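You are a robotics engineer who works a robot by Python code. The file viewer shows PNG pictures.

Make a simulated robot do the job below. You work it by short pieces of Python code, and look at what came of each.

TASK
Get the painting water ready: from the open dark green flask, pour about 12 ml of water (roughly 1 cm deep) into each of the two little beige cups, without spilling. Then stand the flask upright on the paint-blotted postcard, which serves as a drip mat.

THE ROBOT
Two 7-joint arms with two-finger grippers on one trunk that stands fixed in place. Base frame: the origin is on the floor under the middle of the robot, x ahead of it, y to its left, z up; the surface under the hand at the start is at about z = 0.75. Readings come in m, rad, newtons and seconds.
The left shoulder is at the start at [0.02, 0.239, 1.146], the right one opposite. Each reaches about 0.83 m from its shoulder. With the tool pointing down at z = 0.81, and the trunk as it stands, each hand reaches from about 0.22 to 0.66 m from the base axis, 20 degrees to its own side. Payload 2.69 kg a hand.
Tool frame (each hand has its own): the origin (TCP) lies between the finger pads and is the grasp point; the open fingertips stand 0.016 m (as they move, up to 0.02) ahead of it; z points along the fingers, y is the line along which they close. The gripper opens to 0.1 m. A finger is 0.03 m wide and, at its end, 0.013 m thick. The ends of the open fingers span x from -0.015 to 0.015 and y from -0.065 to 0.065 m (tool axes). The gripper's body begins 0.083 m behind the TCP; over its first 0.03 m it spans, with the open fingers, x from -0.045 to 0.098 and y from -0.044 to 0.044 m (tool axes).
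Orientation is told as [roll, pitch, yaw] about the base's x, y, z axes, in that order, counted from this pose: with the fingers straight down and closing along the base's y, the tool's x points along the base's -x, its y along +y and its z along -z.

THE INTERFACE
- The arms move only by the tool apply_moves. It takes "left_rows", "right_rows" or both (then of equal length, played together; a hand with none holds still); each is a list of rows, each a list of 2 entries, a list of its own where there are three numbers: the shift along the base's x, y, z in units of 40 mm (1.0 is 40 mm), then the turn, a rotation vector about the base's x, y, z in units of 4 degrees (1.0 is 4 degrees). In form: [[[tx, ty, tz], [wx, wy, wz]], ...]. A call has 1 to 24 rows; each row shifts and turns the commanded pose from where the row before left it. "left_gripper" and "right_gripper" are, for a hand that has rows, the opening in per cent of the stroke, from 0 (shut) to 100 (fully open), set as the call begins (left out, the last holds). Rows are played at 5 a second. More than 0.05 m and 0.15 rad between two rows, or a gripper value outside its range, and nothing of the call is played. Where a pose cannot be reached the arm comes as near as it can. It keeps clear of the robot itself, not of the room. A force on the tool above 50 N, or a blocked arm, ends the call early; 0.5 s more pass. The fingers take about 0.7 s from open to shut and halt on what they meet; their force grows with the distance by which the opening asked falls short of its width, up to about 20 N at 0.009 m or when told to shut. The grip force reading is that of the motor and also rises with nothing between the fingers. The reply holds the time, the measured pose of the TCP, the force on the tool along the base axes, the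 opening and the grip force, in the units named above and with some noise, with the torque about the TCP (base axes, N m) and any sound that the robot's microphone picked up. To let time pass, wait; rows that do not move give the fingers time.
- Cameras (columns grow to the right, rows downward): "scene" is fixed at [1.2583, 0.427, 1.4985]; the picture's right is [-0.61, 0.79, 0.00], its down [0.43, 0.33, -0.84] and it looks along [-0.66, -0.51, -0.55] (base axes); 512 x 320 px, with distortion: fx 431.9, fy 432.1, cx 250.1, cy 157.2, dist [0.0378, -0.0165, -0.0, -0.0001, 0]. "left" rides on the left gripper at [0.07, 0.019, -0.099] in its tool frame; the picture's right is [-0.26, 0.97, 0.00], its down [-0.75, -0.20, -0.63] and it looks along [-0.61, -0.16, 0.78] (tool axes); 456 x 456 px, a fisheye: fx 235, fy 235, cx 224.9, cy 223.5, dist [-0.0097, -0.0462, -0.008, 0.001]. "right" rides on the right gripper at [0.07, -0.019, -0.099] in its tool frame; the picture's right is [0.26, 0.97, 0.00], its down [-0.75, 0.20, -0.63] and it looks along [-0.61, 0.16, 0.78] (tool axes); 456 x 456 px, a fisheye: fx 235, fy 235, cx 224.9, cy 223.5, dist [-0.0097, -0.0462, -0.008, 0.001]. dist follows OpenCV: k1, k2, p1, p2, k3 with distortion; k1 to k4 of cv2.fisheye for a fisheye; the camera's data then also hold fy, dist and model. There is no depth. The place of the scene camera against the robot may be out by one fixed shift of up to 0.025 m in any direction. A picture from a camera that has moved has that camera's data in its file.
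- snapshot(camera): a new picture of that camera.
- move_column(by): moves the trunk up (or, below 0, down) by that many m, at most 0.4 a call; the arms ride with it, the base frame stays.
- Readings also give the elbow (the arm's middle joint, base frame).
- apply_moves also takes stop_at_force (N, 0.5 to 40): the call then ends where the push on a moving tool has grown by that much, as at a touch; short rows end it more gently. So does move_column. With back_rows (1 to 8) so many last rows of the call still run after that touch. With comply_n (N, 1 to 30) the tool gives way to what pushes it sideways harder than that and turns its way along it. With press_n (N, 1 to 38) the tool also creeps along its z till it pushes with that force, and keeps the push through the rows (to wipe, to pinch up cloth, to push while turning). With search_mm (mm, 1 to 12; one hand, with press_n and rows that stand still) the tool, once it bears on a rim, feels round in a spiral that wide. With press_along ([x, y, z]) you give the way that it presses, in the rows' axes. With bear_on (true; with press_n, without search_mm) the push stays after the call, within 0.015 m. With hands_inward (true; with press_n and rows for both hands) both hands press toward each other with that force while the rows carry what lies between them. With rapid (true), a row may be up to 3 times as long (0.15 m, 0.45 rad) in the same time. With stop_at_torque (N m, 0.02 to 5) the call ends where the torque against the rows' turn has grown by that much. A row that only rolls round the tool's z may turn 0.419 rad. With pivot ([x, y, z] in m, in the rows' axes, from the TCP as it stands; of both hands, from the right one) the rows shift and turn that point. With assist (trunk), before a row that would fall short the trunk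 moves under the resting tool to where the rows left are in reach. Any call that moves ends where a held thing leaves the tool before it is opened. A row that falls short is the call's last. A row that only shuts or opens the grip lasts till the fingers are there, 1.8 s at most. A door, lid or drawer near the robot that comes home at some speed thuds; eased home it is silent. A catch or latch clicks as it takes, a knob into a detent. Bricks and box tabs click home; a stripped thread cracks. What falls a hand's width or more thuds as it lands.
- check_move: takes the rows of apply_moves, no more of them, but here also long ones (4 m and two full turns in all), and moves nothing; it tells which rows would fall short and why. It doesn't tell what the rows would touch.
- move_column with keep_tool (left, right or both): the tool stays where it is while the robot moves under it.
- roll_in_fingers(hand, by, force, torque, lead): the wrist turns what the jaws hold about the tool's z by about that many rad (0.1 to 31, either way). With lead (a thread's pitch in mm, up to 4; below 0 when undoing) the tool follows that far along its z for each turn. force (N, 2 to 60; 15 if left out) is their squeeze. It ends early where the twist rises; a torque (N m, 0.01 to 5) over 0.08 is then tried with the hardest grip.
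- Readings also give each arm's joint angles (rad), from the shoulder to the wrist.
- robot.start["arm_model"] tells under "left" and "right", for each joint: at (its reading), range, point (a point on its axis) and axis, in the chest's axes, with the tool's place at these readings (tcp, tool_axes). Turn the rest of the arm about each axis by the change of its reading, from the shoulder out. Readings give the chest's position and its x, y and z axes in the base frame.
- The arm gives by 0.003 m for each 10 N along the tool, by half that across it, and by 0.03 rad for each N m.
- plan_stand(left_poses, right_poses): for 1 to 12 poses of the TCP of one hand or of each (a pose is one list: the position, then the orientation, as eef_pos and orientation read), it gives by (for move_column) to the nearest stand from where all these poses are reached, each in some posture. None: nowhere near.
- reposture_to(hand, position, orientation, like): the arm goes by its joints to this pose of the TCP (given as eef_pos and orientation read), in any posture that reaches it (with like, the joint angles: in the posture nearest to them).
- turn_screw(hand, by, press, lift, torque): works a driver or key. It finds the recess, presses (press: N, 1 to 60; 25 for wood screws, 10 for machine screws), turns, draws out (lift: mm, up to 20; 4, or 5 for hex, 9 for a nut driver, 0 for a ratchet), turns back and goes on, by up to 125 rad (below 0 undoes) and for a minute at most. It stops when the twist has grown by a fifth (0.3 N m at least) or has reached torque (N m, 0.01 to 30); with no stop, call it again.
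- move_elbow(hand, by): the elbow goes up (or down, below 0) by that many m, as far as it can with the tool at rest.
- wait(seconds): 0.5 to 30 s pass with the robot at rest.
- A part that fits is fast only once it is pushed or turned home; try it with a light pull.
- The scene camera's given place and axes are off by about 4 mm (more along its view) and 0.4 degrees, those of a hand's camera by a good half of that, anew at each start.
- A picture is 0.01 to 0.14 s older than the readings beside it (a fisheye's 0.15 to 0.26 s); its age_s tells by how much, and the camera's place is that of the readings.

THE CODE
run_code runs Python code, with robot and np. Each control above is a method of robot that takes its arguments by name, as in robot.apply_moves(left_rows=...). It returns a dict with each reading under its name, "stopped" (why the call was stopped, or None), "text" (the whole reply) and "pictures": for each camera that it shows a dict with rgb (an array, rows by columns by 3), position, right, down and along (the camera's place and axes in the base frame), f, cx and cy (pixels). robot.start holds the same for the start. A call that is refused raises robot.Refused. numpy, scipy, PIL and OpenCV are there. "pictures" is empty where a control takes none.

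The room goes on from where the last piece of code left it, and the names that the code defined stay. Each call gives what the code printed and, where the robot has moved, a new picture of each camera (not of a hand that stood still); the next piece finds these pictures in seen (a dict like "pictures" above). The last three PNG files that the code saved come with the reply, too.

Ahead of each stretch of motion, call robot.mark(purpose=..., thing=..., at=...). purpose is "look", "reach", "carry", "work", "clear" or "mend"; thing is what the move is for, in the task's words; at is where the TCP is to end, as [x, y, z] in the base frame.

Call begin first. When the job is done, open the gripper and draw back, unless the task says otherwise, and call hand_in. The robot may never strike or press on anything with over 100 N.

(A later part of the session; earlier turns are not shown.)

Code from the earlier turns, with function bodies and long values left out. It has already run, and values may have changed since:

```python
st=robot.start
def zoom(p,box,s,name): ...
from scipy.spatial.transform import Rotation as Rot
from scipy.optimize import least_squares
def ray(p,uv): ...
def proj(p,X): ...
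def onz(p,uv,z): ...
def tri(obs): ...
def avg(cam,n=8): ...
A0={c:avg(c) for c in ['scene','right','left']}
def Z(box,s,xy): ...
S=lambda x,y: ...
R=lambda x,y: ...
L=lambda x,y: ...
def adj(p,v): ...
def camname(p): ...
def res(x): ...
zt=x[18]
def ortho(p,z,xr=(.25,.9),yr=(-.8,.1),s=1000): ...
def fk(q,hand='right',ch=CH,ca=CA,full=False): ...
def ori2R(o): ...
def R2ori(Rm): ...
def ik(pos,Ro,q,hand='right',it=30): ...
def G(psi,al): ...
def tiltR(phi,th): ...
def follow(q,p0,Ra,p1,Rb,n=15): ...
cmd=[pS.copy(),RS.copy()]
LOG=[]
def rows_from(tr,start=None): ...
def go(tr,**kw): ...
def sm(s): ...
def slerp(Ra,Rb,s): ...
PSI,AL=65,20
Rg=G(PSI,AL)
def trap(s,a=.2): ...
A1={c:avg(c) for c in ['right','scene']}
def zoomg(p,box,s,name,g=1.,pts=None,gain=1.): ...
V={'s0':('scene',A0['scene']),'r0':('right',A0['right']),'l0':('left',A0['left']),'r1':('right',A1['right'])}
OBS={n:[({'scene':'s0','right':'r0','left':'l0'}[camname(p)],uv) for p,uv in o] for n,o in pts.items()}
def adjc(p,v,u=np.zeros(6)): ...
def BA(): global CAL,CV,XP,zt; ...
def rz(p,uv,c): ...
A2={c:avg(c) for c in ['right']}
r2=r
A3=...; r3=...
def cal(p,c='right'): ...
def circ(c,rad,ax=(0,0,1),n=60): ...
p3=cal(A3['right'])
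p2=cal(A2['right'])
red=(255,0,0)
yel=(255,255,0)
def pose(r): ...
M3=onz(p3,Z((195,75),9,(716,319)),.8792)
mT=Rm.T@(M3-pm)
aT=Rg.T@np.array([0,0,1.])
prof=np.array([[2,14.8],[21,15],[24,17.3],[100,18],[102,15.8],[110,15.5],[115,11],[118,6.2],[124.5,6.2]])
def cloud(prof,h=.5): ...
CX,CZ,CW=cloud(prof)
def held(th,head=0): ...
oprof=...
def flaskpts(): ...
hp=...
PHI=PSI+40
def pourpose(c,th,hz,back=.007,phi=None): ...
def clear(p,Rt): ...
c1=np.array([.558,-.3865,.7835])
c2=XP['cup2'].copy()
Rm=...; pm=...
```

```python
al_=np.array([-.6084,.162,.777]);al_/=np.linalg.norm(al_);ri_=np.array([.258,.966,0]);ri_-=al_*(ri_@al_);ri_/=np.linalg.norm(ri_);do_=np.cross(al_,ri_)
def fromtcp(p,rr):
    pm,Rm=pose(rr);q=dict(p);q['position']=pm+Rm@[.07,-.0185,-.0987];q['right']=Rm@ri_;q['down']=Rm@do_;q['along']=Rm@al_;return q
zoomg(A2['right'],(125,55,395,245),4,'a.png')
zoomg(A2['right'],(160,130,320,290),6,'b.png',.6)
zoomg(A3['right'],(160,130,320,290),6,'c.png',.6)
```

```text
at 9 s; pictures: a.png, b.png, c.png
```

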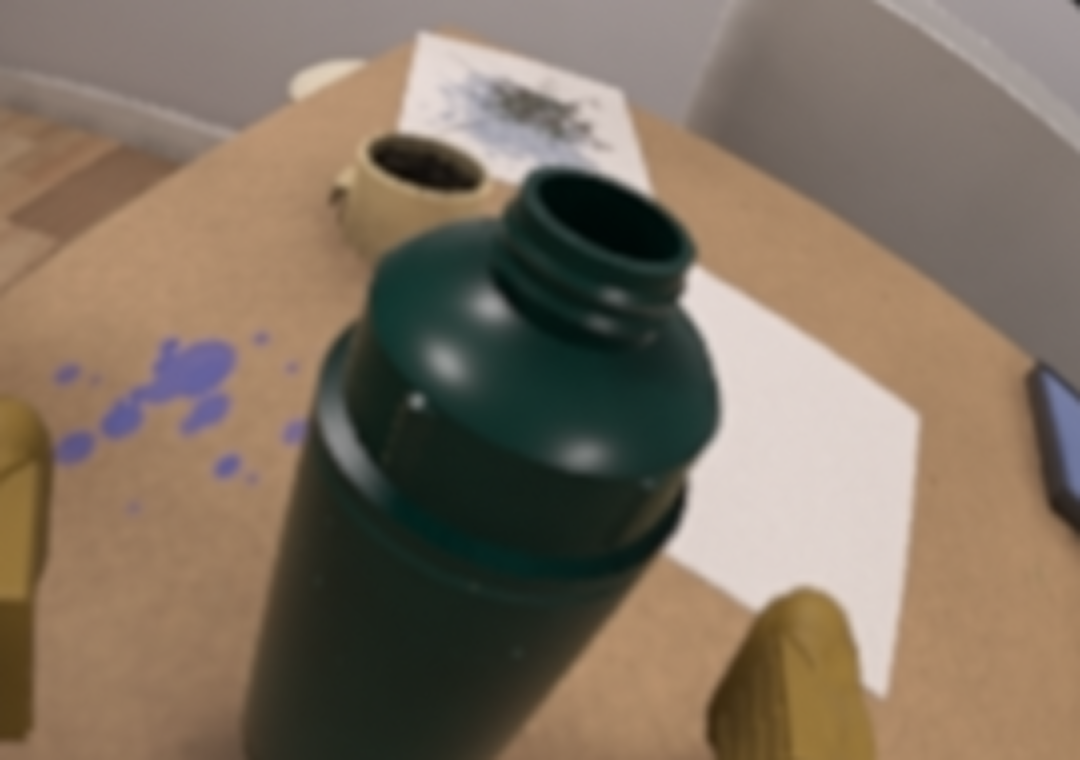

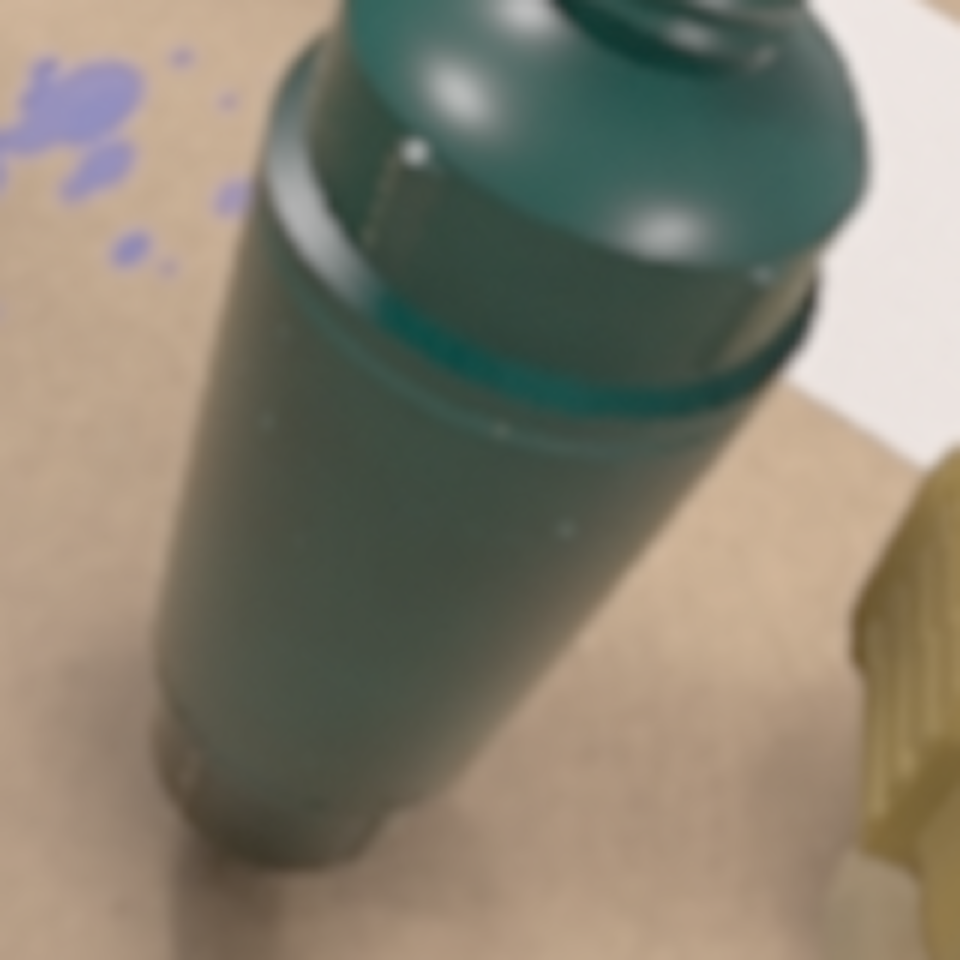

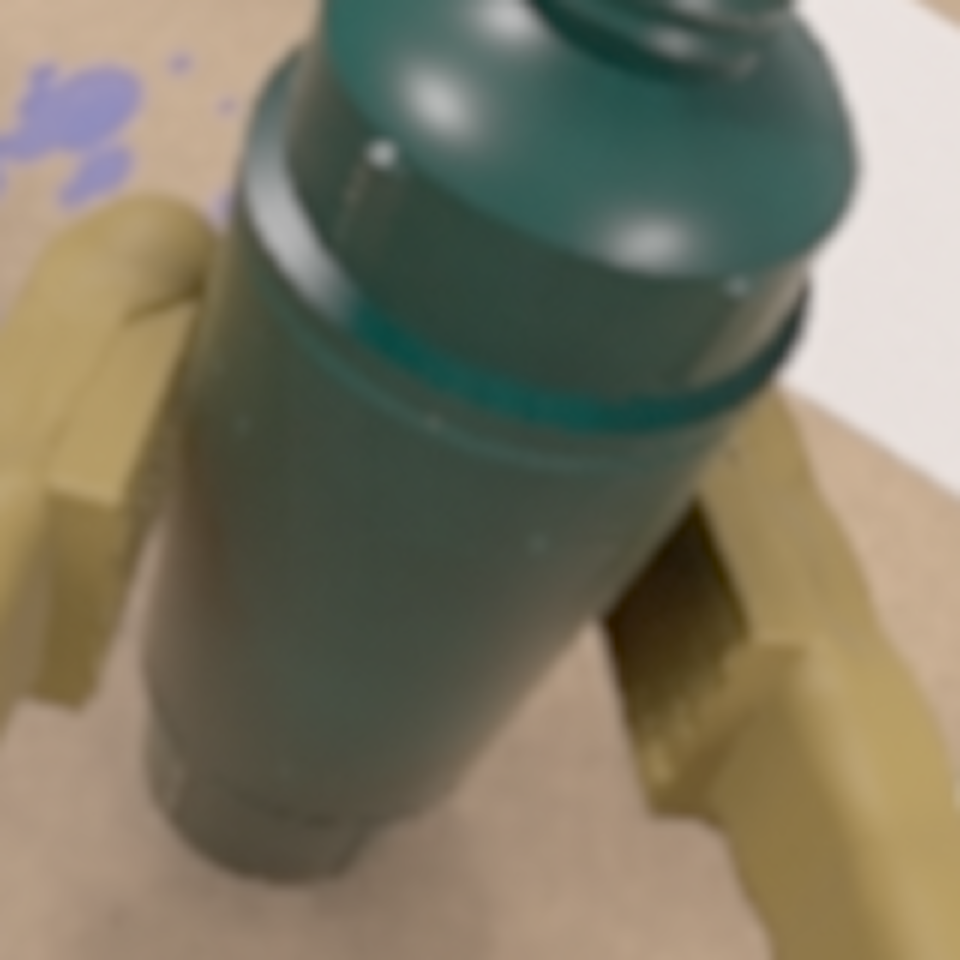

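```python
V['r0']=('right',fromtcp(A0['right'],st));V['r1']=('right',fromtcp(A1['right'],LOG[0]));V['r2']=('right',fromtcp(A2['right'],r2))
for n,xy in {'dot1':(227,466),'dot3':(68,374),'dot4':(74,447),'paperNL':(921,413),'paperFL':(887,701),'cardB':(419,31),'cardC':(622,92)}.items(): OBS[n].append(('r2',Z((125,55),4,xy)))
OBS['mouth'].append(('r2',Z((195,75),9,(743,311))));OBS['cup2'].append(('r2',Z((195,75),9,(333,186))));OBS['cap'].append(('r2',Z((0,0),2,(749,635))))
BA()
p3=cal(fromtcp(A3['right'],r3));pm,Rm=pose(r3)
M3=onz(p3,Z((195,75),9,(716,317)),XP['mouth'][2]);mT=Rm.T@(M3-pm);aT=Rm.T@[0,0,1.];print(M3,mT,aT,Rg.T@[0,0,1.], XP['mouth'][2]-zt)
zoomg(p3,(165,80,375,320),4,'a.png',.7,[(red,proj(p3,pm+flaskpts()@Rm.T)),(yel,proj(p3,circ(XP['cup1'],.0175))),(yel,proj(p3,circ(XP['cup2'],.0175)))])
```

```text
[[-0.0103 -0.0058  0.0006 -0.0015  0.0022  0.0022]
 [-0.001  -0.0003 -0.     -0.0037 -0.0015  0.0004]
 [ 0.0009 -0.0012  0.0001 -0.0014  0.      0.0037]] 0.7527352691394813 28.510068636578012 94
blot [ 0.4796 -0.2166  0.7527] [('s0', [0.2, 0.2]), ('r0', [0.0, -0.0]), ('l0', [-0.1, 0.1])]
dot1 [ 0.4805 -0.2505  0.7528] [('s0', [0.2, -0.1]), ('r0', [0.1, -0.0]), ('l0', [0.0, -0.4]), ('r1', [0.2, -0.1]), ('r2', [0.1, 0.2])]
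dot2 [ 0.4991 -0.2423  0.7527] [('s0', [0.1, 0.0]), ('r0', [-0.0, 0.1]), ('l0', [-0.1, -0.1]), ('r1', [0.0, -0.0])]
dot3 [ 0.4481 -0.2131  0.7528] [('s0', [-0.2, -0.0]), ('r0', [0.0, -0.2]), ('l0', [0.1, -0.4]), ('r1', [0.4, -0.2]), ('r2', [-0.1, 0.1])]
dot4 [ 0.4465 -0.2381  0.7527] [('s0', [-0.0, -0.1]), ('r0', [0.2, -0.3]), ('l0', [0.3, 0.3]), ('r1', [0.2, -0.2]), ('r2', [-0.2, 0.2])]
cap [ 0.6079 -0.4413  0.7601] [('s0', [0.0, 0.1]), ('r0', [-0.5, 0.1]), ('l0', [0.3, 0.4]), ('r1', [-0.9, -0.4]), ('r2', [0.5, 0.4])]
paperNR [ 0.67   -0.1671  0.7527] [('s0', [-0.1, -0.1]), ('r0', [0.1, 0.1]), ('l0', [0.1, 0.1]), ('r1', [-0.2, 0.2])]
paperNL [ 0.7417 -0.2457  0.7528] [('s0', [-0.1, 0.1]), ('r0', [-0.2, 0.1]), ('l0', [0.0, 0.0]), ('r1', [-0.3, -0.3]), ('r2', [-0.0, 0.3])]
cardA [ 0.5747 -0.1041  0.7528] [('s0', [0.1, 0.1]), ('l0', [-0.1, 0.0])]
cardB [0.6353 0.0301 0.7526] [('s0', [0.1, -0.1]), ('r0', [0.2, 0.4]), ('l0', [-0.1, 0.0]), ('r1', [-0.0, 0.2]), ('r2', [-0.0, -0.1])]
cardC [ 0.7324 -0.0129  0.7527] [('s0', [-0.2, 0.1]), ('l0', [-0.1, -0.2]), ('r1', [0.2, 0.3]), ('r2', [-0.1, -0.6])]
cardD [ 0.6701 -0.1486  0.7527] [('s0', [0.0, -0.2]), ('l0', [0.1, 0.3]), ('r1', [-0.2, 0.1])]
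mouth [ 0.4801 -0.3323  0.8778] [('s0', [0.0, 0.7]), ('r0', [-0.3, 0.1]), ('l0', [-0.4, -0.1]), ('r1', [-0.1, 0.2]), ('r2', [-0.0, -0.2])]
cup1 [ 0.5589 -0.3868  0.7814] [('s0', [0.1, 0.1]), ('r0', [-0.1, 0.2]), ('l0', [-0.2, -0.1])]
cup2 [ 0.5561 -0.1627  0.782 ] [('s0', [0.1, -0.0]), ('l0', [0.0, 0.6]), ('r2', [-0.3, 0.2])]
paperFL [ 0.6306 -0.3458  0.7527] [('s0', [-0.1, -0.1]), ('r0', [-0.1, -0.1]), ('r1', [-0.1, -0.1]), ('r2', [0.1, -0.0])]
[ 0.47931889 -0.33267796  0.87779548] [ 0.05973097 -0.00021808 -0.02124387] [ 0.94012607 -0.00443062 -0.34079811] [ 0.93969262  0.         -0.34202014] 0.12506021506500553
at 9 s; pictures: a.png
```

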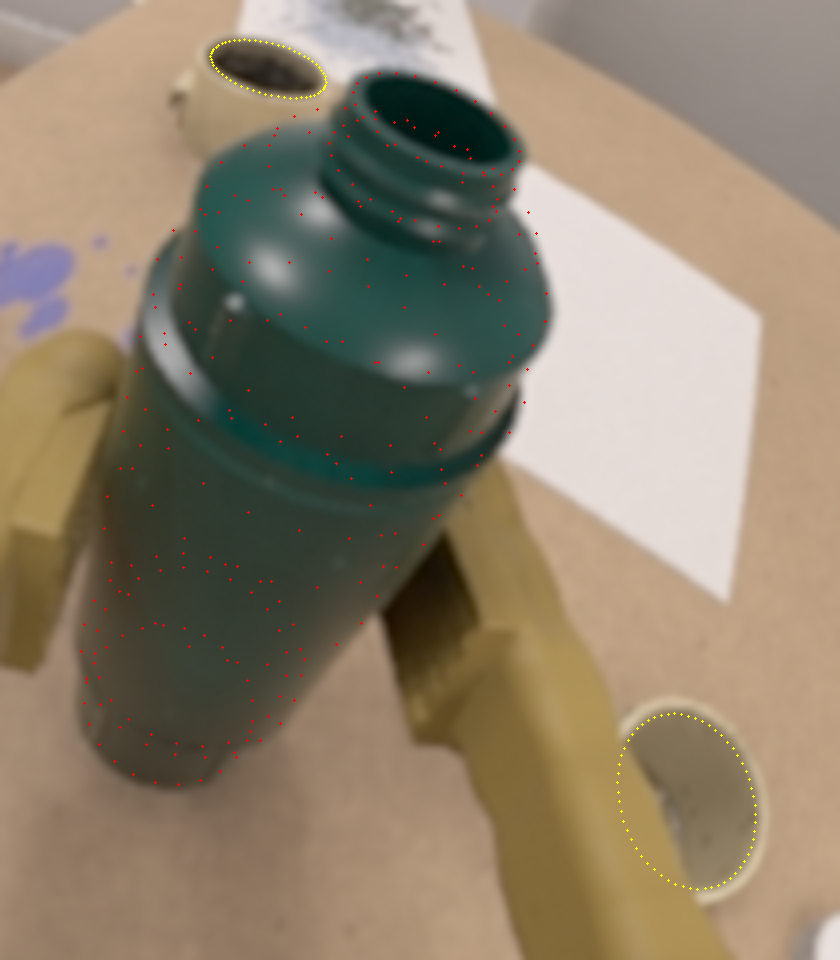

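```python
c1=XP['cup1'].copy();c2=XP['cup2'].copy()
jar=np.array([.65,-.555,.86]);redc=np.array([.49,-.615,.80])
def clear(p,Rt):
    W=p+np.r_[hp,flaskpts()]@Rt.T;o=[W[:,2].min()-zt]
    for c,rad in((c1,.022),(c2,.022),(XP['cap'],.011),(jar,.038),(redc,.035)): o.append(np.hypot(np.maximum(np.linalg.norm(W[:,:2]-c[:2],axis=1)-rad,0),np.maximum(W[:,2]-c[2],0)).min())
    return np.round(np.array(o)*1e3,1)
def bez(P,s):
    P=[np.array(p,float) for p in P]
    while len(P)>1:P=[a+(b-a)*s for a,b in zip(P,P[1:])]
    return P[0]
def HZ(th): return np.interp(th,[40,45,50,55,60,65,70,75,80,85,90,100],[.086,.078,.070,.061,.052,.043,.035,.029,.024,.020,.018,.016])
def tilt(Rt): return np.degrees(np.arccos((Rt@aT)[2]))
def lipof(p,Rt):
    a=Rt@aT;d=np.array([0,0,-1.])+a*a[2];d/=np.linalg.norm(d)+1e-9;return p+Rt@mT+.0065*d
PH1=90
off=pose(r3)[0]-cmd[0]
p1,R1=pourpose(c1,58,HZ(58),phi=PH1);p0=cmd[0]+off
N=20;tr=[]
q=np.array(r3['right_joint angles'])
for i in range(1,N+1):
    s=i/N;p=bez([p0,p0+[0,0,.07],p1+[-.05,-.01,.07],p1],trap(s,.25));Rt=slerp(Rg,R1,sm((s-.1)/.9));tr.append((p-off,Rt))
    q,e=ik(p,Rt,q);print(p.round(3),round(tilt(Rt),1),clear(p,Rt),((lipof(p,Rt)-c1)*1e3).round(),q.round(2))
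more=[pourpose(c1,t,HZ(t),phi=PH1) for t in(70,80,90,98)]
print(robot.check_move(right_rows=rows_from(tr+more))['text'])
for p,Rt in more:
    q,e=ik(p,Rt,q);print(p.round(3),round(tilt(Rt),1),clear(p,Rt),((lipof(p,Rt)-c1)*1e3).round(),q.round(2))
```

```text
[ 0.479 -0.333  0.816] 0.3 [  1.9  44.8 146.1 123.6 166.8 120.4] [-85.  59.  98.] [ 1.74  0.86  0.2   1.38  0.94 -1.09  0.45]
[ 0.479 -0.333  0.82 ] 0.3 [  5.9  47.3 146.3 125.7 166.7 120.7] [-85.  58. 102.] [ 1.76  0.86  0.19  1.39  0.94 -1.09  0.45]
[ 0.479 -0.334  0.826] 0.7 [ 12.1  51.6 147.6 128.6 166.2 120.9] [-82.  60. 108.] [ 1.79  0.87  0.18  1.41  0.93 -1.07  0.45]
[ 0.48  -0.337  0.834] 2.2 [ 19.8  53.4 151.2 131.3 165.1 121.1] [-80.  59. 116.] [ 1.84  0.88  0.15  1.44  0.92 -1.04  0.46]
[ 0.482 -0.342  0.843] 4.5 [ 28.3  48.2 158.  132.2 162.7 121.1] [-79.  56. 124.] [ 1.91  0.89  0.11  1.48  0.91 -0.99  0.46]
[ 0.484 -0.351  0.851] 7.5 [ 35.8  42.4 167.6 125.5 157.8 121.4] [-77.  51. 132.] [ 1.98  0.89  0.07  1.51  0.9  -0.94  0.46]
[ 0.487 -0.36   0.857] 11.2 [ 41.6  38.  177.7 117.9 152.3 122.5] [-74.  45. 137.] [ 2.05  0.89  0.03  1.53  0.88 -0.89  0.45]
[ 0.491 -0.372  0.862] 15.3 [ 45.7  35.4 185.3 109.9 146.6 124.6] [-71.  38. 140.] [ 2.1   0.88 -0.01  1.55  0.88 -0.83  0.44]
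[ 0.495 -0.384  0.864] 19.7 [ 48.3  34.9 193.2 102.1 141.5 127.2] [-66.  31. 140.] [ 2.15  0.87 -0.04  1.57  0.87 -0.76  0.43]
[ 0.5   -0.396  0.864] 24.4 [ 49.3  36.7 201.   94.5 137.  126.1] [-61.  23. 138.] [ 2.18  0.86 -0.07  1.58  0.87 -0.69  0.41]
[ 0.506 -0.408  0.863] 29.3 [ 49.   41.2 208.8  87.7 128.2 125.4] [-55.  16. 134.] [ 2.21  0.85 -0.08  1.59  0.88 -0.62  0.38]
[ 0.512 -0.42   0.86 ] 34.1 [ 47.3  48.3 216.3  81.7 116.1 116.4] [-49.   8. 127.] [ 2.21  0.84 -0.08  1.59  0.89 -0.54  0.35]
[ 0.52  -0.43   0.855] 38.8 [ 44.   51.4 223.3  76.7 102.2 103.9] [-41.   2. 118.] [ 2.21  0.84 -0.07  1.59  0.9  -0.45  0.31]
[ 0.527 -0.439  0.848] 43.2 [ 39.3  52.  228.4  72.2  89.1  93.7] [-33.  -4. 108.] [ 2.19  0.84 -0.03  1.58  0.92 -0.36  0.26]
[ 0.535 -0.446  0.839] 47.3 [ 32.8  40.8 228.   67.5  77.2  86.7] [-25.  -8.  95.] [ 2.15  0.84  0.02  1.56  0.93 -0.27  0.21]
[ 0.543 -0.45   0.83 ] 50.9 [ 25.7  30.4 226.3  59.1  67.4  83.6] [-16. -10.  83.] [ 2.11  0.86  0.08  1.55  0.95 -0.18  0.16]
[ 0.55  -0.452  0.821] 53.9 [ 19.5  22.7 219.3  52.2  60.4  83.3] [ -9. -10.  72.] [ 2.06  0.88  0.16  1.54  0.95 -0.09  0.11]
[ 0.555 -0.452  0.815] 56.2 [ 14.7  18.5 209.6  47.1  55.8  84.3] [-4. -9. 63.] [ 2.02  0.91  0.24  1.53  0.94 -0.01  0.07]
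[ 0.558 -0.451  0.811] 57.7 [ 11.7  17.1 203.3  44.   53.2  85.4] [-1. -7. 57.] [1.99 0.92 0.3  1.53 0.92 0.05 0.05]
[ 0.559 -0.451  0.809] 58.2 [ 10.7  16.8 201.1  43.   52.4  85.8] [-0. -7. 56.] [1.97 0.93 0.32 1.53 0.91 0.07 0.05]
every row is in reach
[ 0.559 -0.456  0.801] 70.2 [ 12.3  15.2 181.8  38.2  47.5  78.5] [-0. -7. 35.] [ 1.86  1.    0.55  1.58  0.74  0.38 -0.01]
[ 0.559 -0.457  0.801] 80.2 [ 11.6   9.5 171.2  38.9  45.7  75.6] [-0. -7. 24.] [1.82 0.97 0.6  1.62 0.61 0.58 0.03]
[ 0.559 -0.457  0.806] 90.2 [ 14.8   8.  164.7  40.6  45.4  75.6] [ 0. -7. 18.] [1.81 0.92 0.59 1.66 0.53 0.77 0.05]
[ 0.559 -0.456  0.814] 98.2 [ 21.3   8.4 155.7  44.3  46.3  78.6] [ 0. -7. 16.] [1.81 0.86 0.57 1.68 0.5  0.91 0.05]
at 9 s; pictures: scene
```

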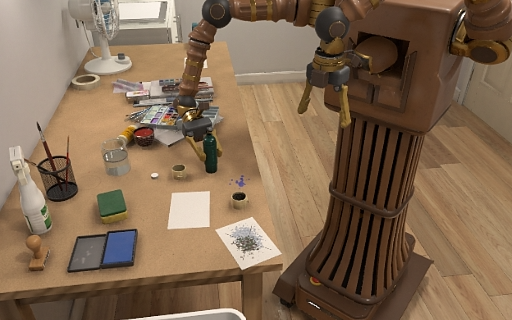

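```python
tr=[(p+[0,0,.003*sm(i/len(tr))],Rt) for i,(p,Rt) in enumerate(tr)]
robot.mark(purpose='carry',thing='dark green flask',at=p1.tolist())
r=go(tr)
H=[]
def look(r,c,n=6,s=8,g=.8,half=55):
    a=avg('right',n);p=cal(fromtcp(a,r));pm,Rm=pose(r);H.append((r,p,a))
    print('#',len(H)-1,'tilt',tilt(Rm).round(2),'lip',((lipof(pm,Rm)-c)*1e3).round(1),'clear',clear(pm,Rm),[l for l in r['text'].split('\n') if not l.startswith(('left','right_e','right_o','right_g','right joints','chest','trunk','clock'))])
    u,v=proj(p,(c*2+lipof(pm,Rm))/3)[0].astype(int);u=max(u,half);v=max(v,half)
    zoomg(p,(u-half,v-half,u+half,v+half),s,'a.png',g,[(red,proj(p,circ(c,.0175,n=24))),(yel,proj(p,circ(pm+Rm@mT,.0074,Rm@aT,16)))]);print('box',u-half,v-half)
    return p
p=look(r,c1,half=70,s=7)
```

```text
t 14.9 stop None pos [0.5615, -0.4513, 0.8109] err mm [-0.7  1.  -1.1] deg [ 0.    0.11 -0.22] F [0.1, 0.2, -0.1] w 0.0367 19.7 {}
# 0 tilt 58.22 lip [ 3.  -7.1 57.1] clear [ 12.2  16.3 200.9  42.   50.2  87. ] ['right_wrist_force: [0.1, 0.2, -0.1]', 'right_wrist_torque: [-0.02, 0.02, 0.0]', 'right_joint angles: [1.984, 0.908, 0.293, 1.518, 0.915, 0.049, 0.075]']
box 128 20
at 15 s; pictures: scene, right, a.png
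```

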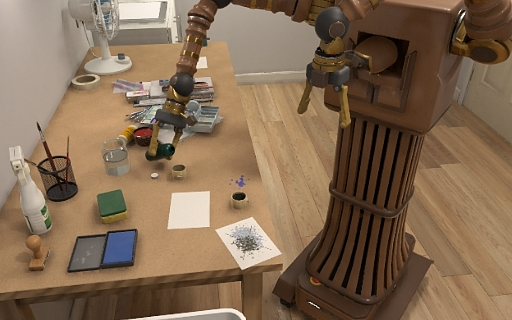

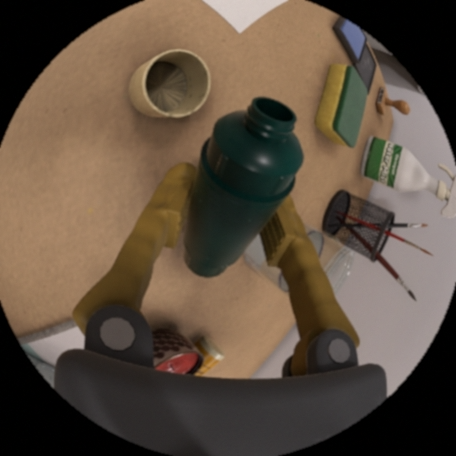

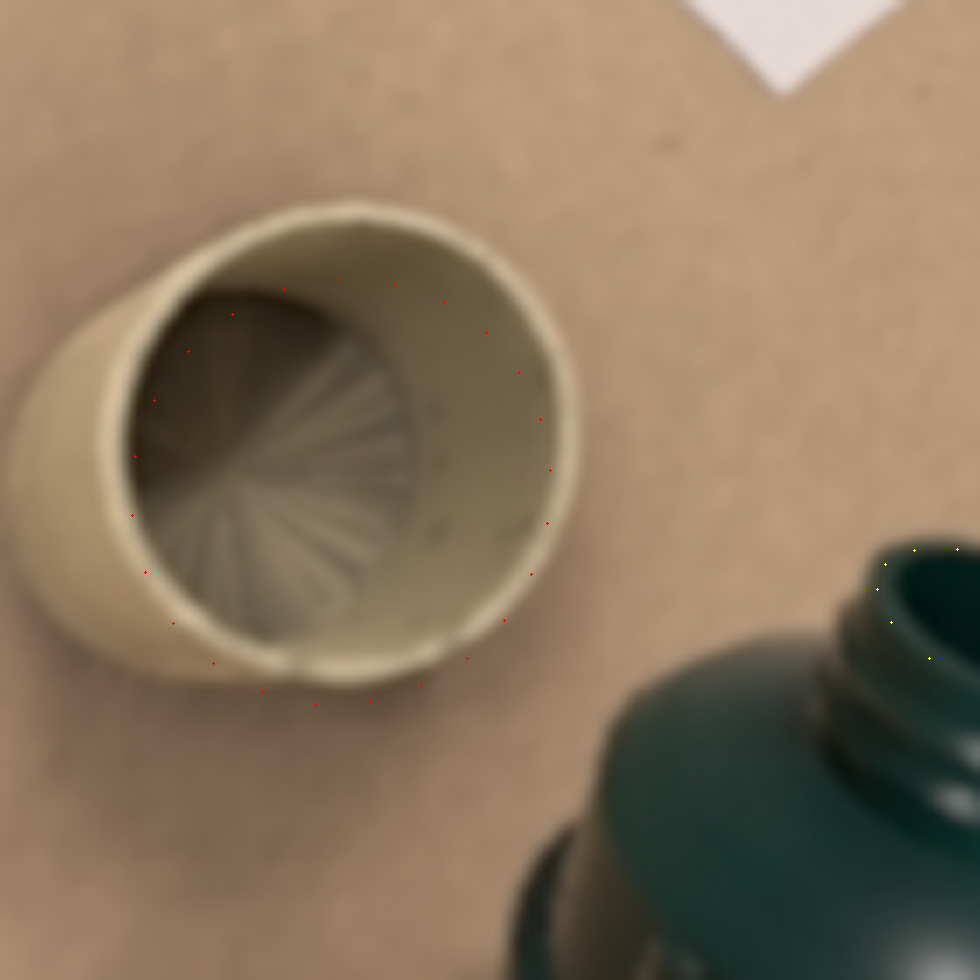

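```python
from scipy.ndimage import map_coordinates, gaussian_filter
def lum(p): return p['rgbf'].mean(2)
def samp(im,uv): return map_coordinates(im,[uv[:,1],uv[:,0]],order=1,mode='nearest')
def rimpts(p,c,rad,w=.004,n=72):
    # inner rim edge: steepest dark->bright going outwards
    L=lum(p);out=[];rs=np.arange(rad-w,rad+w,.0001)
    for t in np.linspace(0,2*np.pi,n,endpoint=False):
        uv=proj(p,c+np.outer(rs,[np.cos(t),np.sin(t),0]));g=np.gradient(gaussian_filter(samp(L,uv),3));i=g.argmax()
        if 3<i<len(rs)-4: out.append(uv[i])
    return np.array(out)
def fitcirc(p,uv,z):
    X=np.array([onz(p,u,z) for u in uv])
    s=least_squares(lambda v:np.hypot(X[:,0]-v[0],X[:,1]-v[1])-v[2],[*X[:,:2].mean(0),.0175],loss='cauchy',f_scale=.0002,x_scale=.001)
    return np.array([s.x[0],s.x[1],z]),s.x[2],np.median(abs(s.fun))
def findrim(p,c,rad=.0178):
    for w in(.006,.003,.002):
        uv=rimpts(p,c,rad,w);c,rad,e=fitcirc(p,uv,c[2])
    return c,rad,e,uv
r4,p4,a4=H[0]
for nm,pp in(('tcp',p4),('given',a4),('givencal',cal(a4))):
    c,rad,e,uv=findrim(pp,onz(pp,Z((128,20),7,(345,440)),c1[2]));print(nm,pp['position'].round(4),pp['along'].round(4),c.round(4),rad,e,'paper',onz(pp,Z((128,20),7,(783,100)),zt).round(4),XP['paperFL'].round(4))
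    d=ray(pp,Z((128,20),7,(228,471)));print('  floor centre',rz(pp,Z((128,20),7,(228,471)),c))
c,rad,e,uv=findrim(CV['r0'],c1);print(c,rad,e)
zoomg(a4,(105,0,305,140),5,'a.png',.8)
sc=avg('scene');zoomg(sc,(130,110,210,190),12,'b.png',.8,[(red,proj(CV['s0'],pose(r4)[0]+flaskpts()@pose(r4)[1].T)),(yel,proj(CV['s0'],circ(c1,.0178)))])
```

```text
tcp [ 0.5028 -0.3879  0.8977] [ 0.4534 -0.5581 -0.6949] [ 0.5596 -0.3824  0.7814] 0.018256186153207118 9.68123344980143e-05 paper [ 0.6302 -0.3422  0.7527] [ 0.6306 -0.3458  0.7527]
  floor centre (np.float64(0.4990927702357978), np.float64(2.3900851555864744))
given [ 0.5032 -0.3895  0.9005] [ 0.4583 -0.5531 -0.6956] [ 0.5615 -0.3832  0.7814] 0.018722940733065376 9.599979130921026e-05 paper [ 0.6332 -0.3415  0.7527] [ 0.6306 -0.3458  0.7527]
  floor centre (np.float64(0.45954184369854517), np.float64(1.8198558464138648))
givencal [ 0.5025 -0.3891  0.8998] [ 0.4556 -0.556  -0.695 ] [ 0.5603 -0.3833  0.7814] 0.018587127776017984 9.590550115674314e-05 paper [ 0.6315 -0.3421  0.7527] [ 0.6306 -0.3458  0.7527]
  floor centre (np.float64(0.5055606755596006), np.float64(1.9124050351708721))
[ 0.55918803 -0.3863716   0.78144786] 0.017082395259466813 0.00020925400106697536
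at 15 s; pictures: a.png, b.png
```

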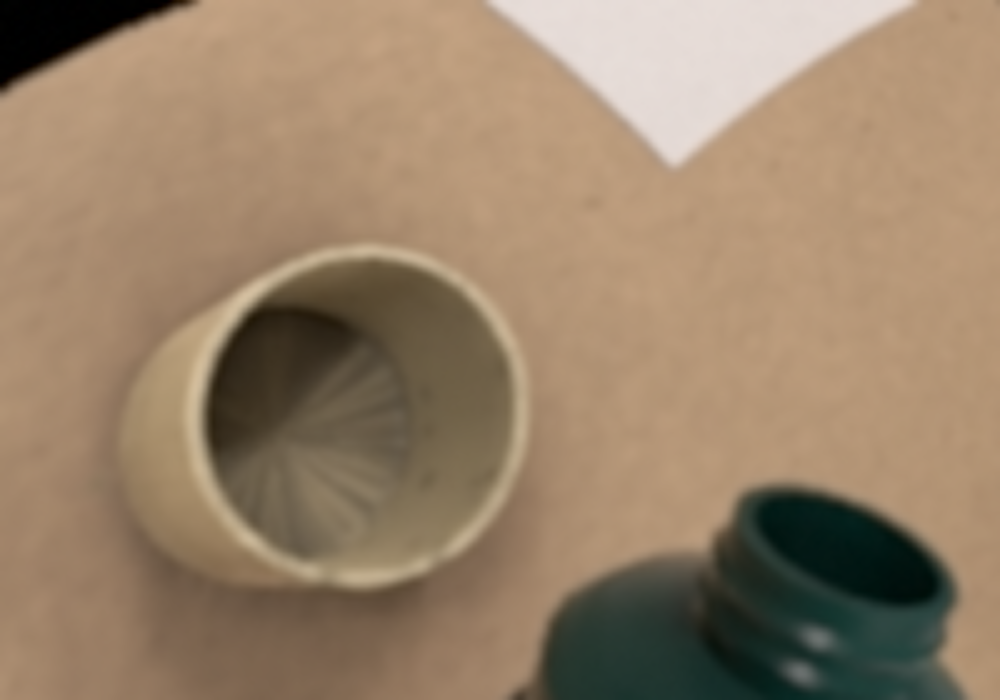

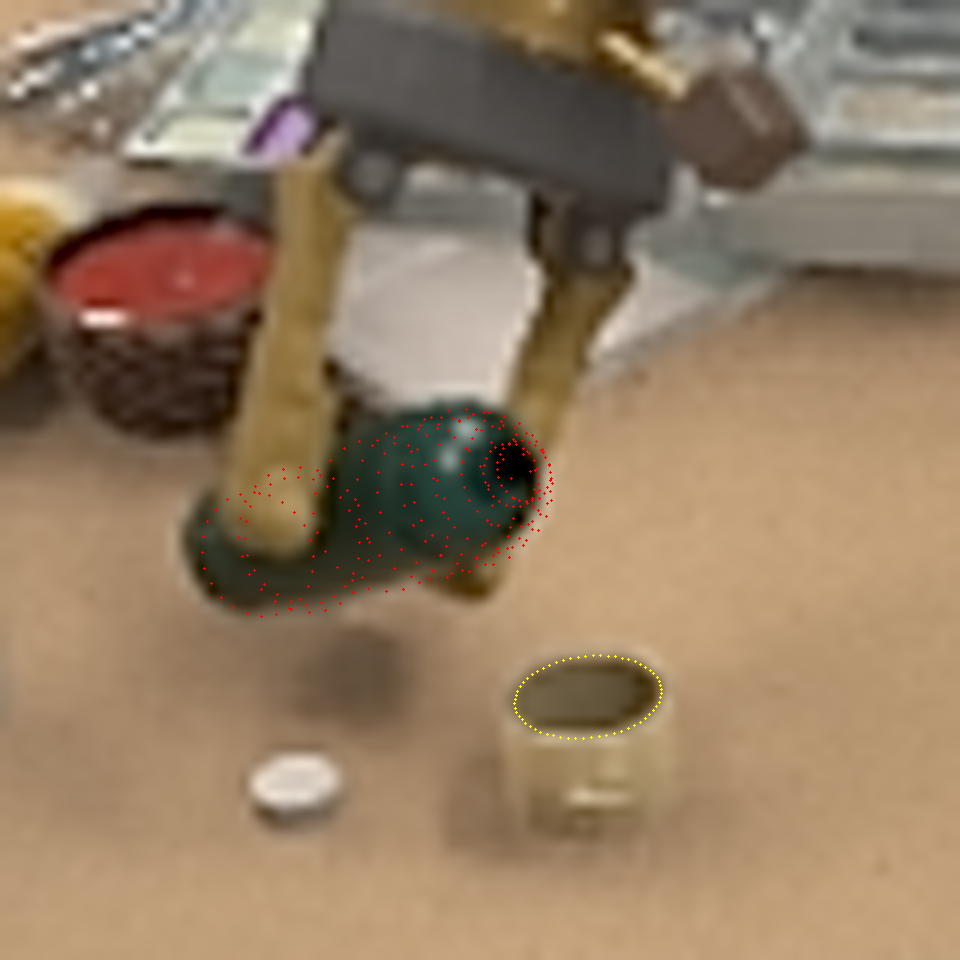

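```python
cc,rad,e,uv=findrim(p4,np.array([.5596,-.3824,c1[2]]))
for xy in[(413,460),(300,300),(380,350),(395,550),(330,625),(230,290)]:print(np.linalg.norm(onz(p4,Z((128,20),7,xy),zt+.0024)[:2]-cc[:2]).round(4),end=' ')
print()
state={'th':58.,'phi':PH1,'back':.005}
def step(th,n,hold=0):
    off=pose(LOG[-1])[0]-cmd[0];t0=state['th']
    d0=cmd[0]-(pourpose(cc,t0,HZ(t0),state['back'],state['phi'])[0]-off);tr=[]
    for i in range(1,n+1):
        s=trap(i/n,.25);t=t0+(th-t0)*s;p,Rt=pourpose(cc,t,HZ(t),state['back'],state['phi']);tr.append((p-off+d0*(1-s),Rt))
    state['th']=th
    return go(tr+[tr[-1]]*hold)
def look(r,n=6,s=6,g=.8,box=(140,10,310,160),name='a.png'):
    global cc
    a=avg('right',n);p=cal(fromtcp(a,r));pm,Rm=pose(r)
    c,rad,e,uv=findrim(p,cc,.0182)
    if e<.0003 and abs(rad-.0182)<.0012: cc=c
    H.append((r,p,a,cc.copy()))
    print('#',len(H)-1,'tilt',tilt(Rm).round(2),'cup',c.round(4),round(rad*1e3,2),round(e*1e3,2),'lip',((lipof(pm,Rm)-cc)*1e3).round(1),[l for l in r['text'].split('\n') if not l.startswith(('left','right_e','right_o','right_g','right joints','right_joint','chest','trunk'))])
    zoomg(p,box,s,name,g,[(red,proj(p,circ(cc,rad,n=16))),(yel,proj(p,circ(pm+Rm@mT,.0074,Rm@aT,16)))])
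    return p
robot.mark(purpose='work',thing='pour water into the first little beige cup',at=pourpose(cc,85,HZ(85),.005,PH1)[0].tolist())
r=step(69,7);p=look(r)
```

```text
0.0187 0.018 0.019 0.0191 0.0189 0.0178 
t 17.6 stop None pos [0.5578, -0.4484, 0.8033] err mm [-2.4  1.7  0.3] deg [ 0.07 -0.14 -0.1 ] F [-0.4, -0.5, -0.6] w 0.0367 19.6 {}
# 1 tilt 69.15 cup [ 0.559  -0.3813  0.7814] 18.48 0.1 lip [-1.  -5.4 38.1] ['clock: 17.6', 'right_wrist_force: [-0.4, -0.5, -0.6]', 'right_wrist_torque: [0.03, -0.02, 0.02]']
at 18 s; pictures: scene, right, a.png
```

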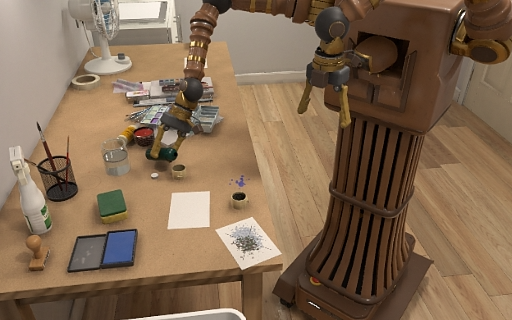

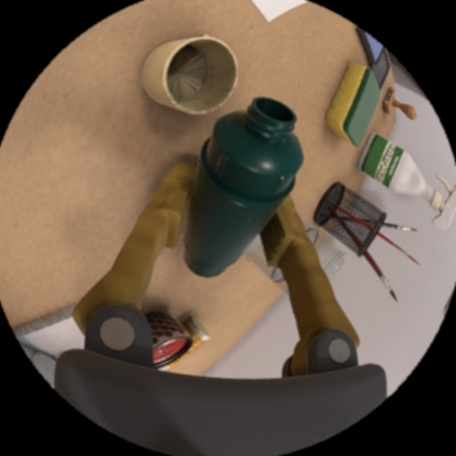

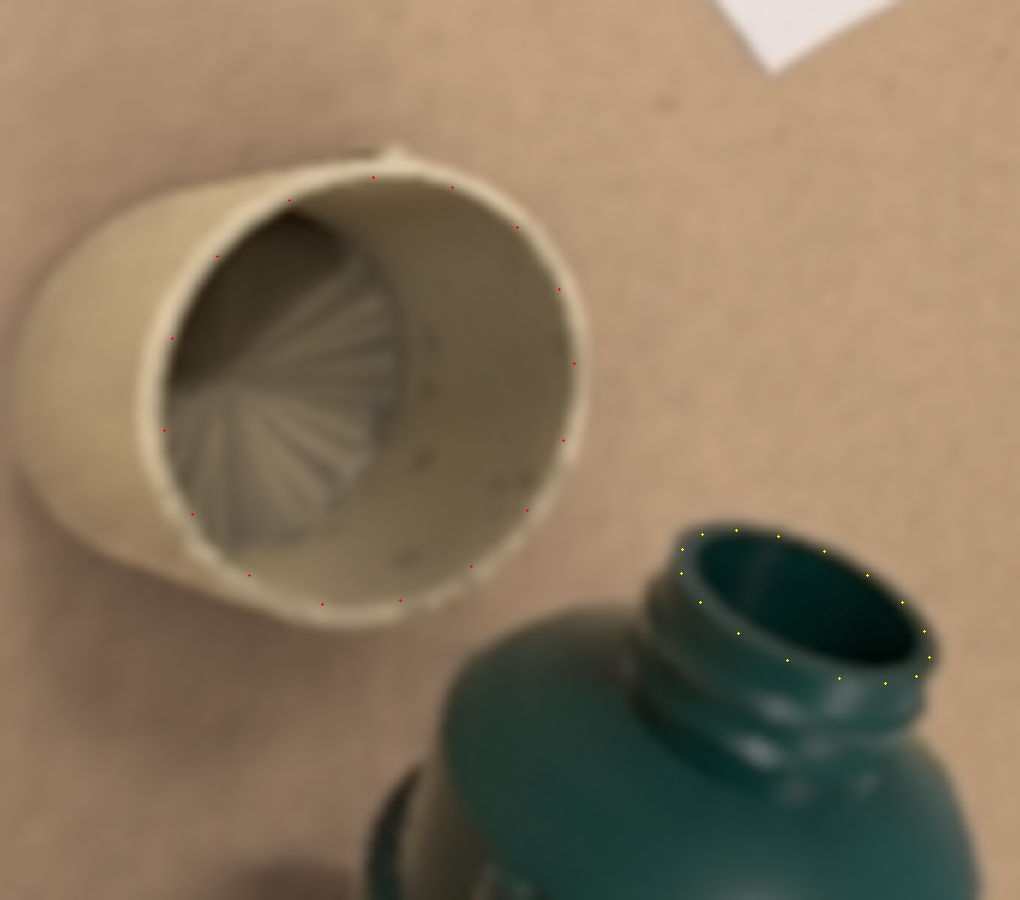

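```python
r=step(74.5,4);p=look(r)
zoomg(p,(240,85,305,135),12,'b.png',.5,gain=2)
```

```text
t 18.8 stop None pos [0.5598, -0.4502, 0.7995] err mm [-1.4  0.7 -1.1] deg [ 0.31 -0.01  0.14] F [-0.6, -0.2, -0.3] w 0.0367 19.4 {}
# 2 tilt 74.41 cup [ 0.5584 -0.3819  0.7814] 18.15 0.1 lip [ 1.4 -5.4 28.6] ['clock: 18.8', 'right_wrist_force: [-0.6, -0.2, -0.3]', 'right_wrist_torque: [0.01, -0.03, 0.0]']
at 20 s; pictures: scene, right, a.png, b.png
```

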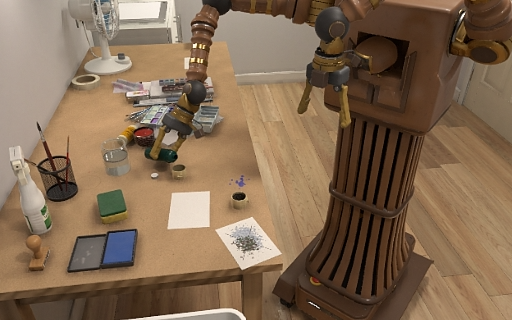

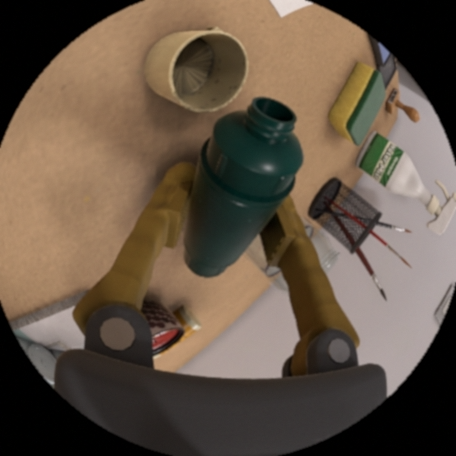

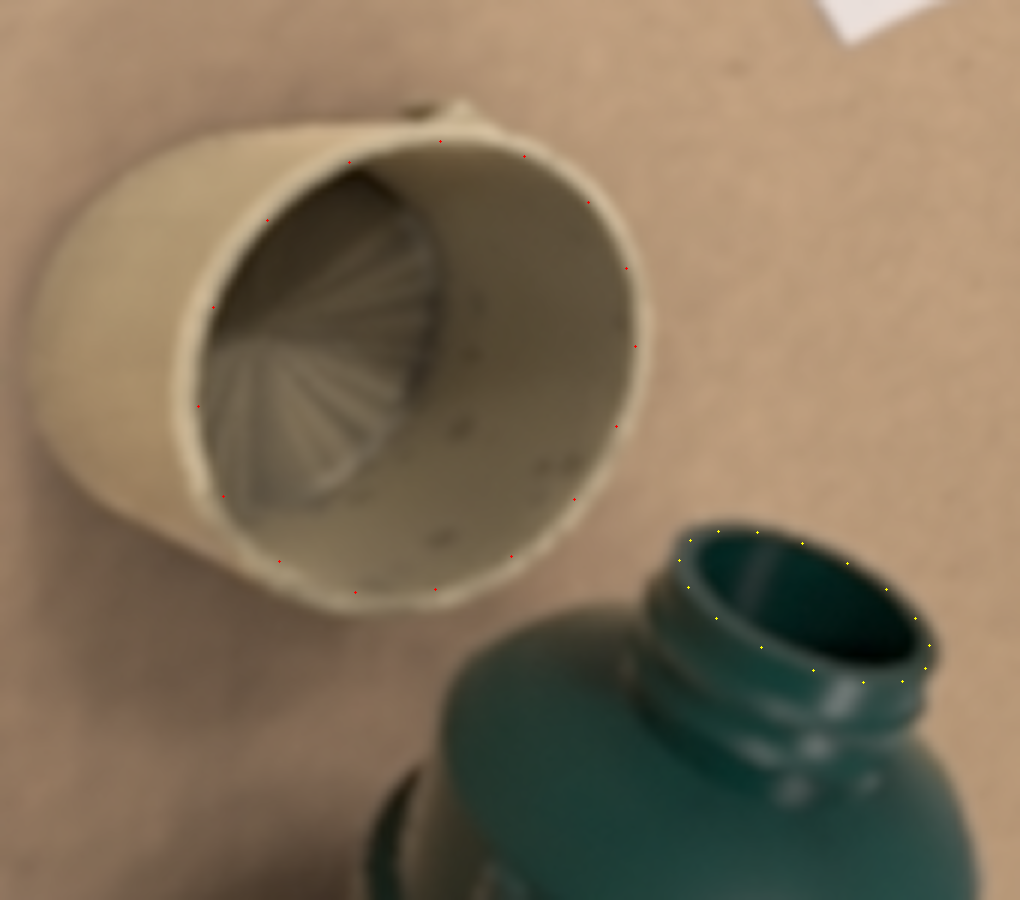

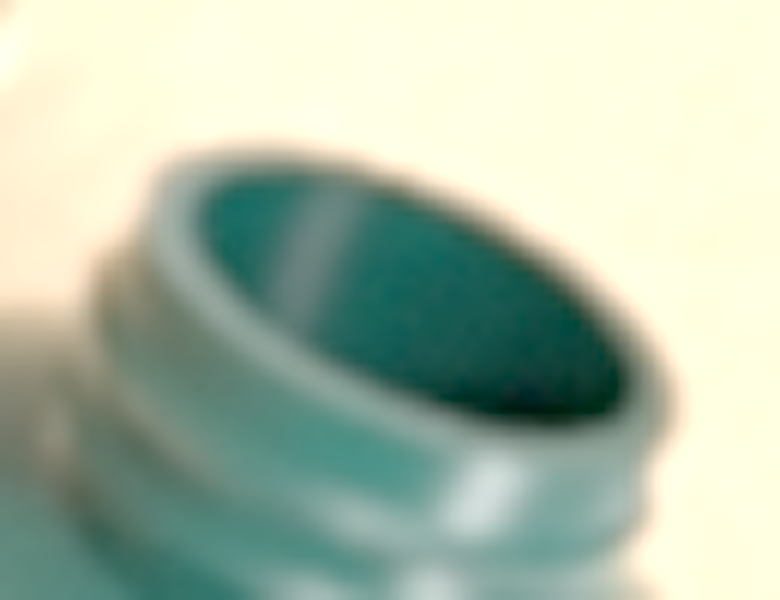

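```python
r=step(77.5,3);p=look(r)
zoomg(p,(240,85,305,135),12,'b.png',.5,gain=2)
```

```text
t 20.5 stop None pos [0.5581, -0.4502, 0.8021] err mm [-1.6  0.8 -0. ] deg [ 0.37 -0.05  0.1 ] F [-0.4, 0.5, -1.0] w 0.0367 19.7 {}
# 3 tilt 77.35 cup [ 0.5598 -0.3825  0.7814] 18.52 0.11 lip [-1.7 -4.4 27.9] ['clock: 20.5', 'right_wrist_force: [-0.4, 0.5, -1.0]', 'right_wrist_torque: [0.01, -0.05, 0.01]']
at 21 s; pictures: scene, a.png, b.png
```

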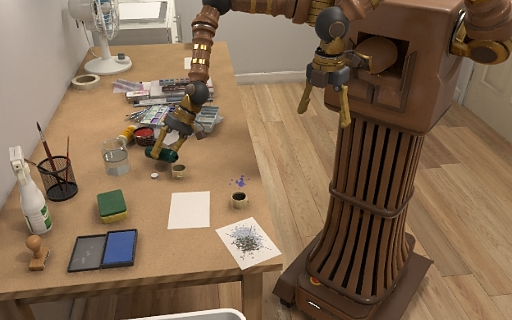

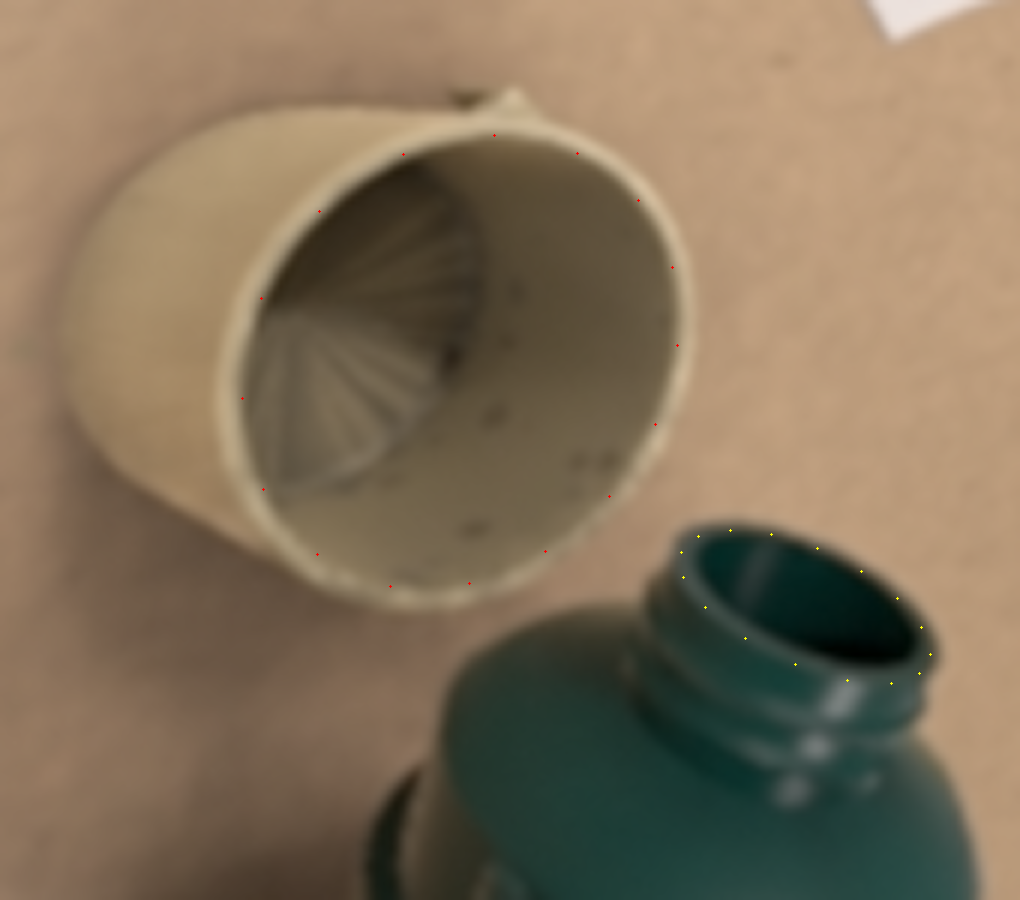

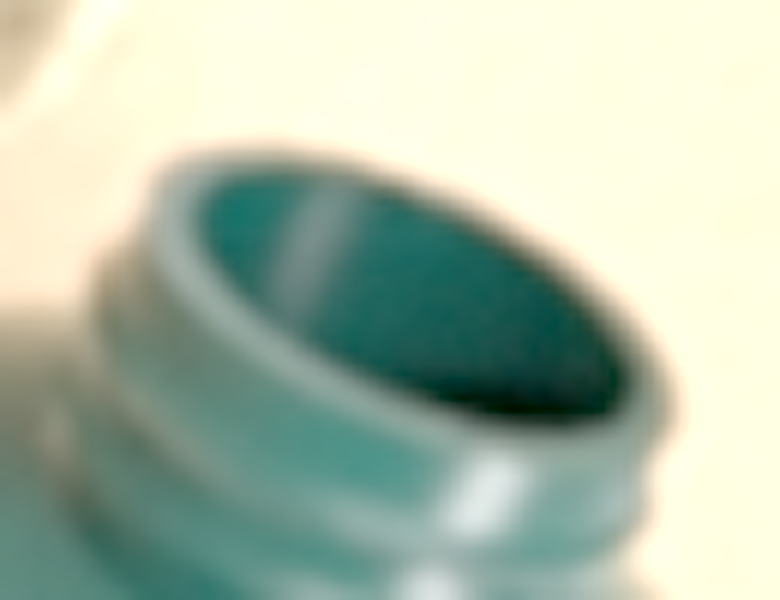

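```python
for i,xy in((1,(224,381)),(2,(248,337)),(3,(285,304))): print(np.round(rz(H[i][1],Z((140,10),6,xy),H[i][3]),2))
OFF=np.array([-.0018,.001,-.0003]);cc=np.array([.5591,-.382,c1[2]]);aim=cc.copy()
def step(th,n,hold=0):
    t0=state['th']
    d0=cmd[0]-(pourpose(aim,t0,HZ(t0),state['back'],state['phi'])[0]-OFF);tr=[]
    for i in range(1,n+1):
        s=trap(i/n,.25);t=t0+(th-t0)*s;p,Rt=pourpose(aim,t,HZ(t),state['back'],state['phi']);tr.append((p-OFF+d0*(1-s),Rt))
    state['th']=th
    return go(tr+[tr[-1]]*hold)
r=step(80,3);p=look(r)
zoomg(p,(240,85,305,135),12,'b.png',.5,gain=2)
```

```text
[0.88 1.54]
[1.14 0.97]
[0.02 0.1 ]
t 22.1 stop None pos [0.5572, -0.4495, 0.8018] err mm [-3.6  2.1  0.2] deg [-0.2  -0.35 -0.11] F [0.2, 0.0, -1.1] w 0.0367 19.6 {}
# 4 tilt 80.42 cup [ 0.5578 -0.3813  0.7814] 18.44 0.09 lip [-0.4 -4.6 24.2] ['clock: 22.1', 'right_wrist_force: [0.2, 0.0, -1.1]', 'right_wrist_torque: [-0.01, 0.0, 0.02]']
at 23 s; pictures: scene, a.png, b.png
```

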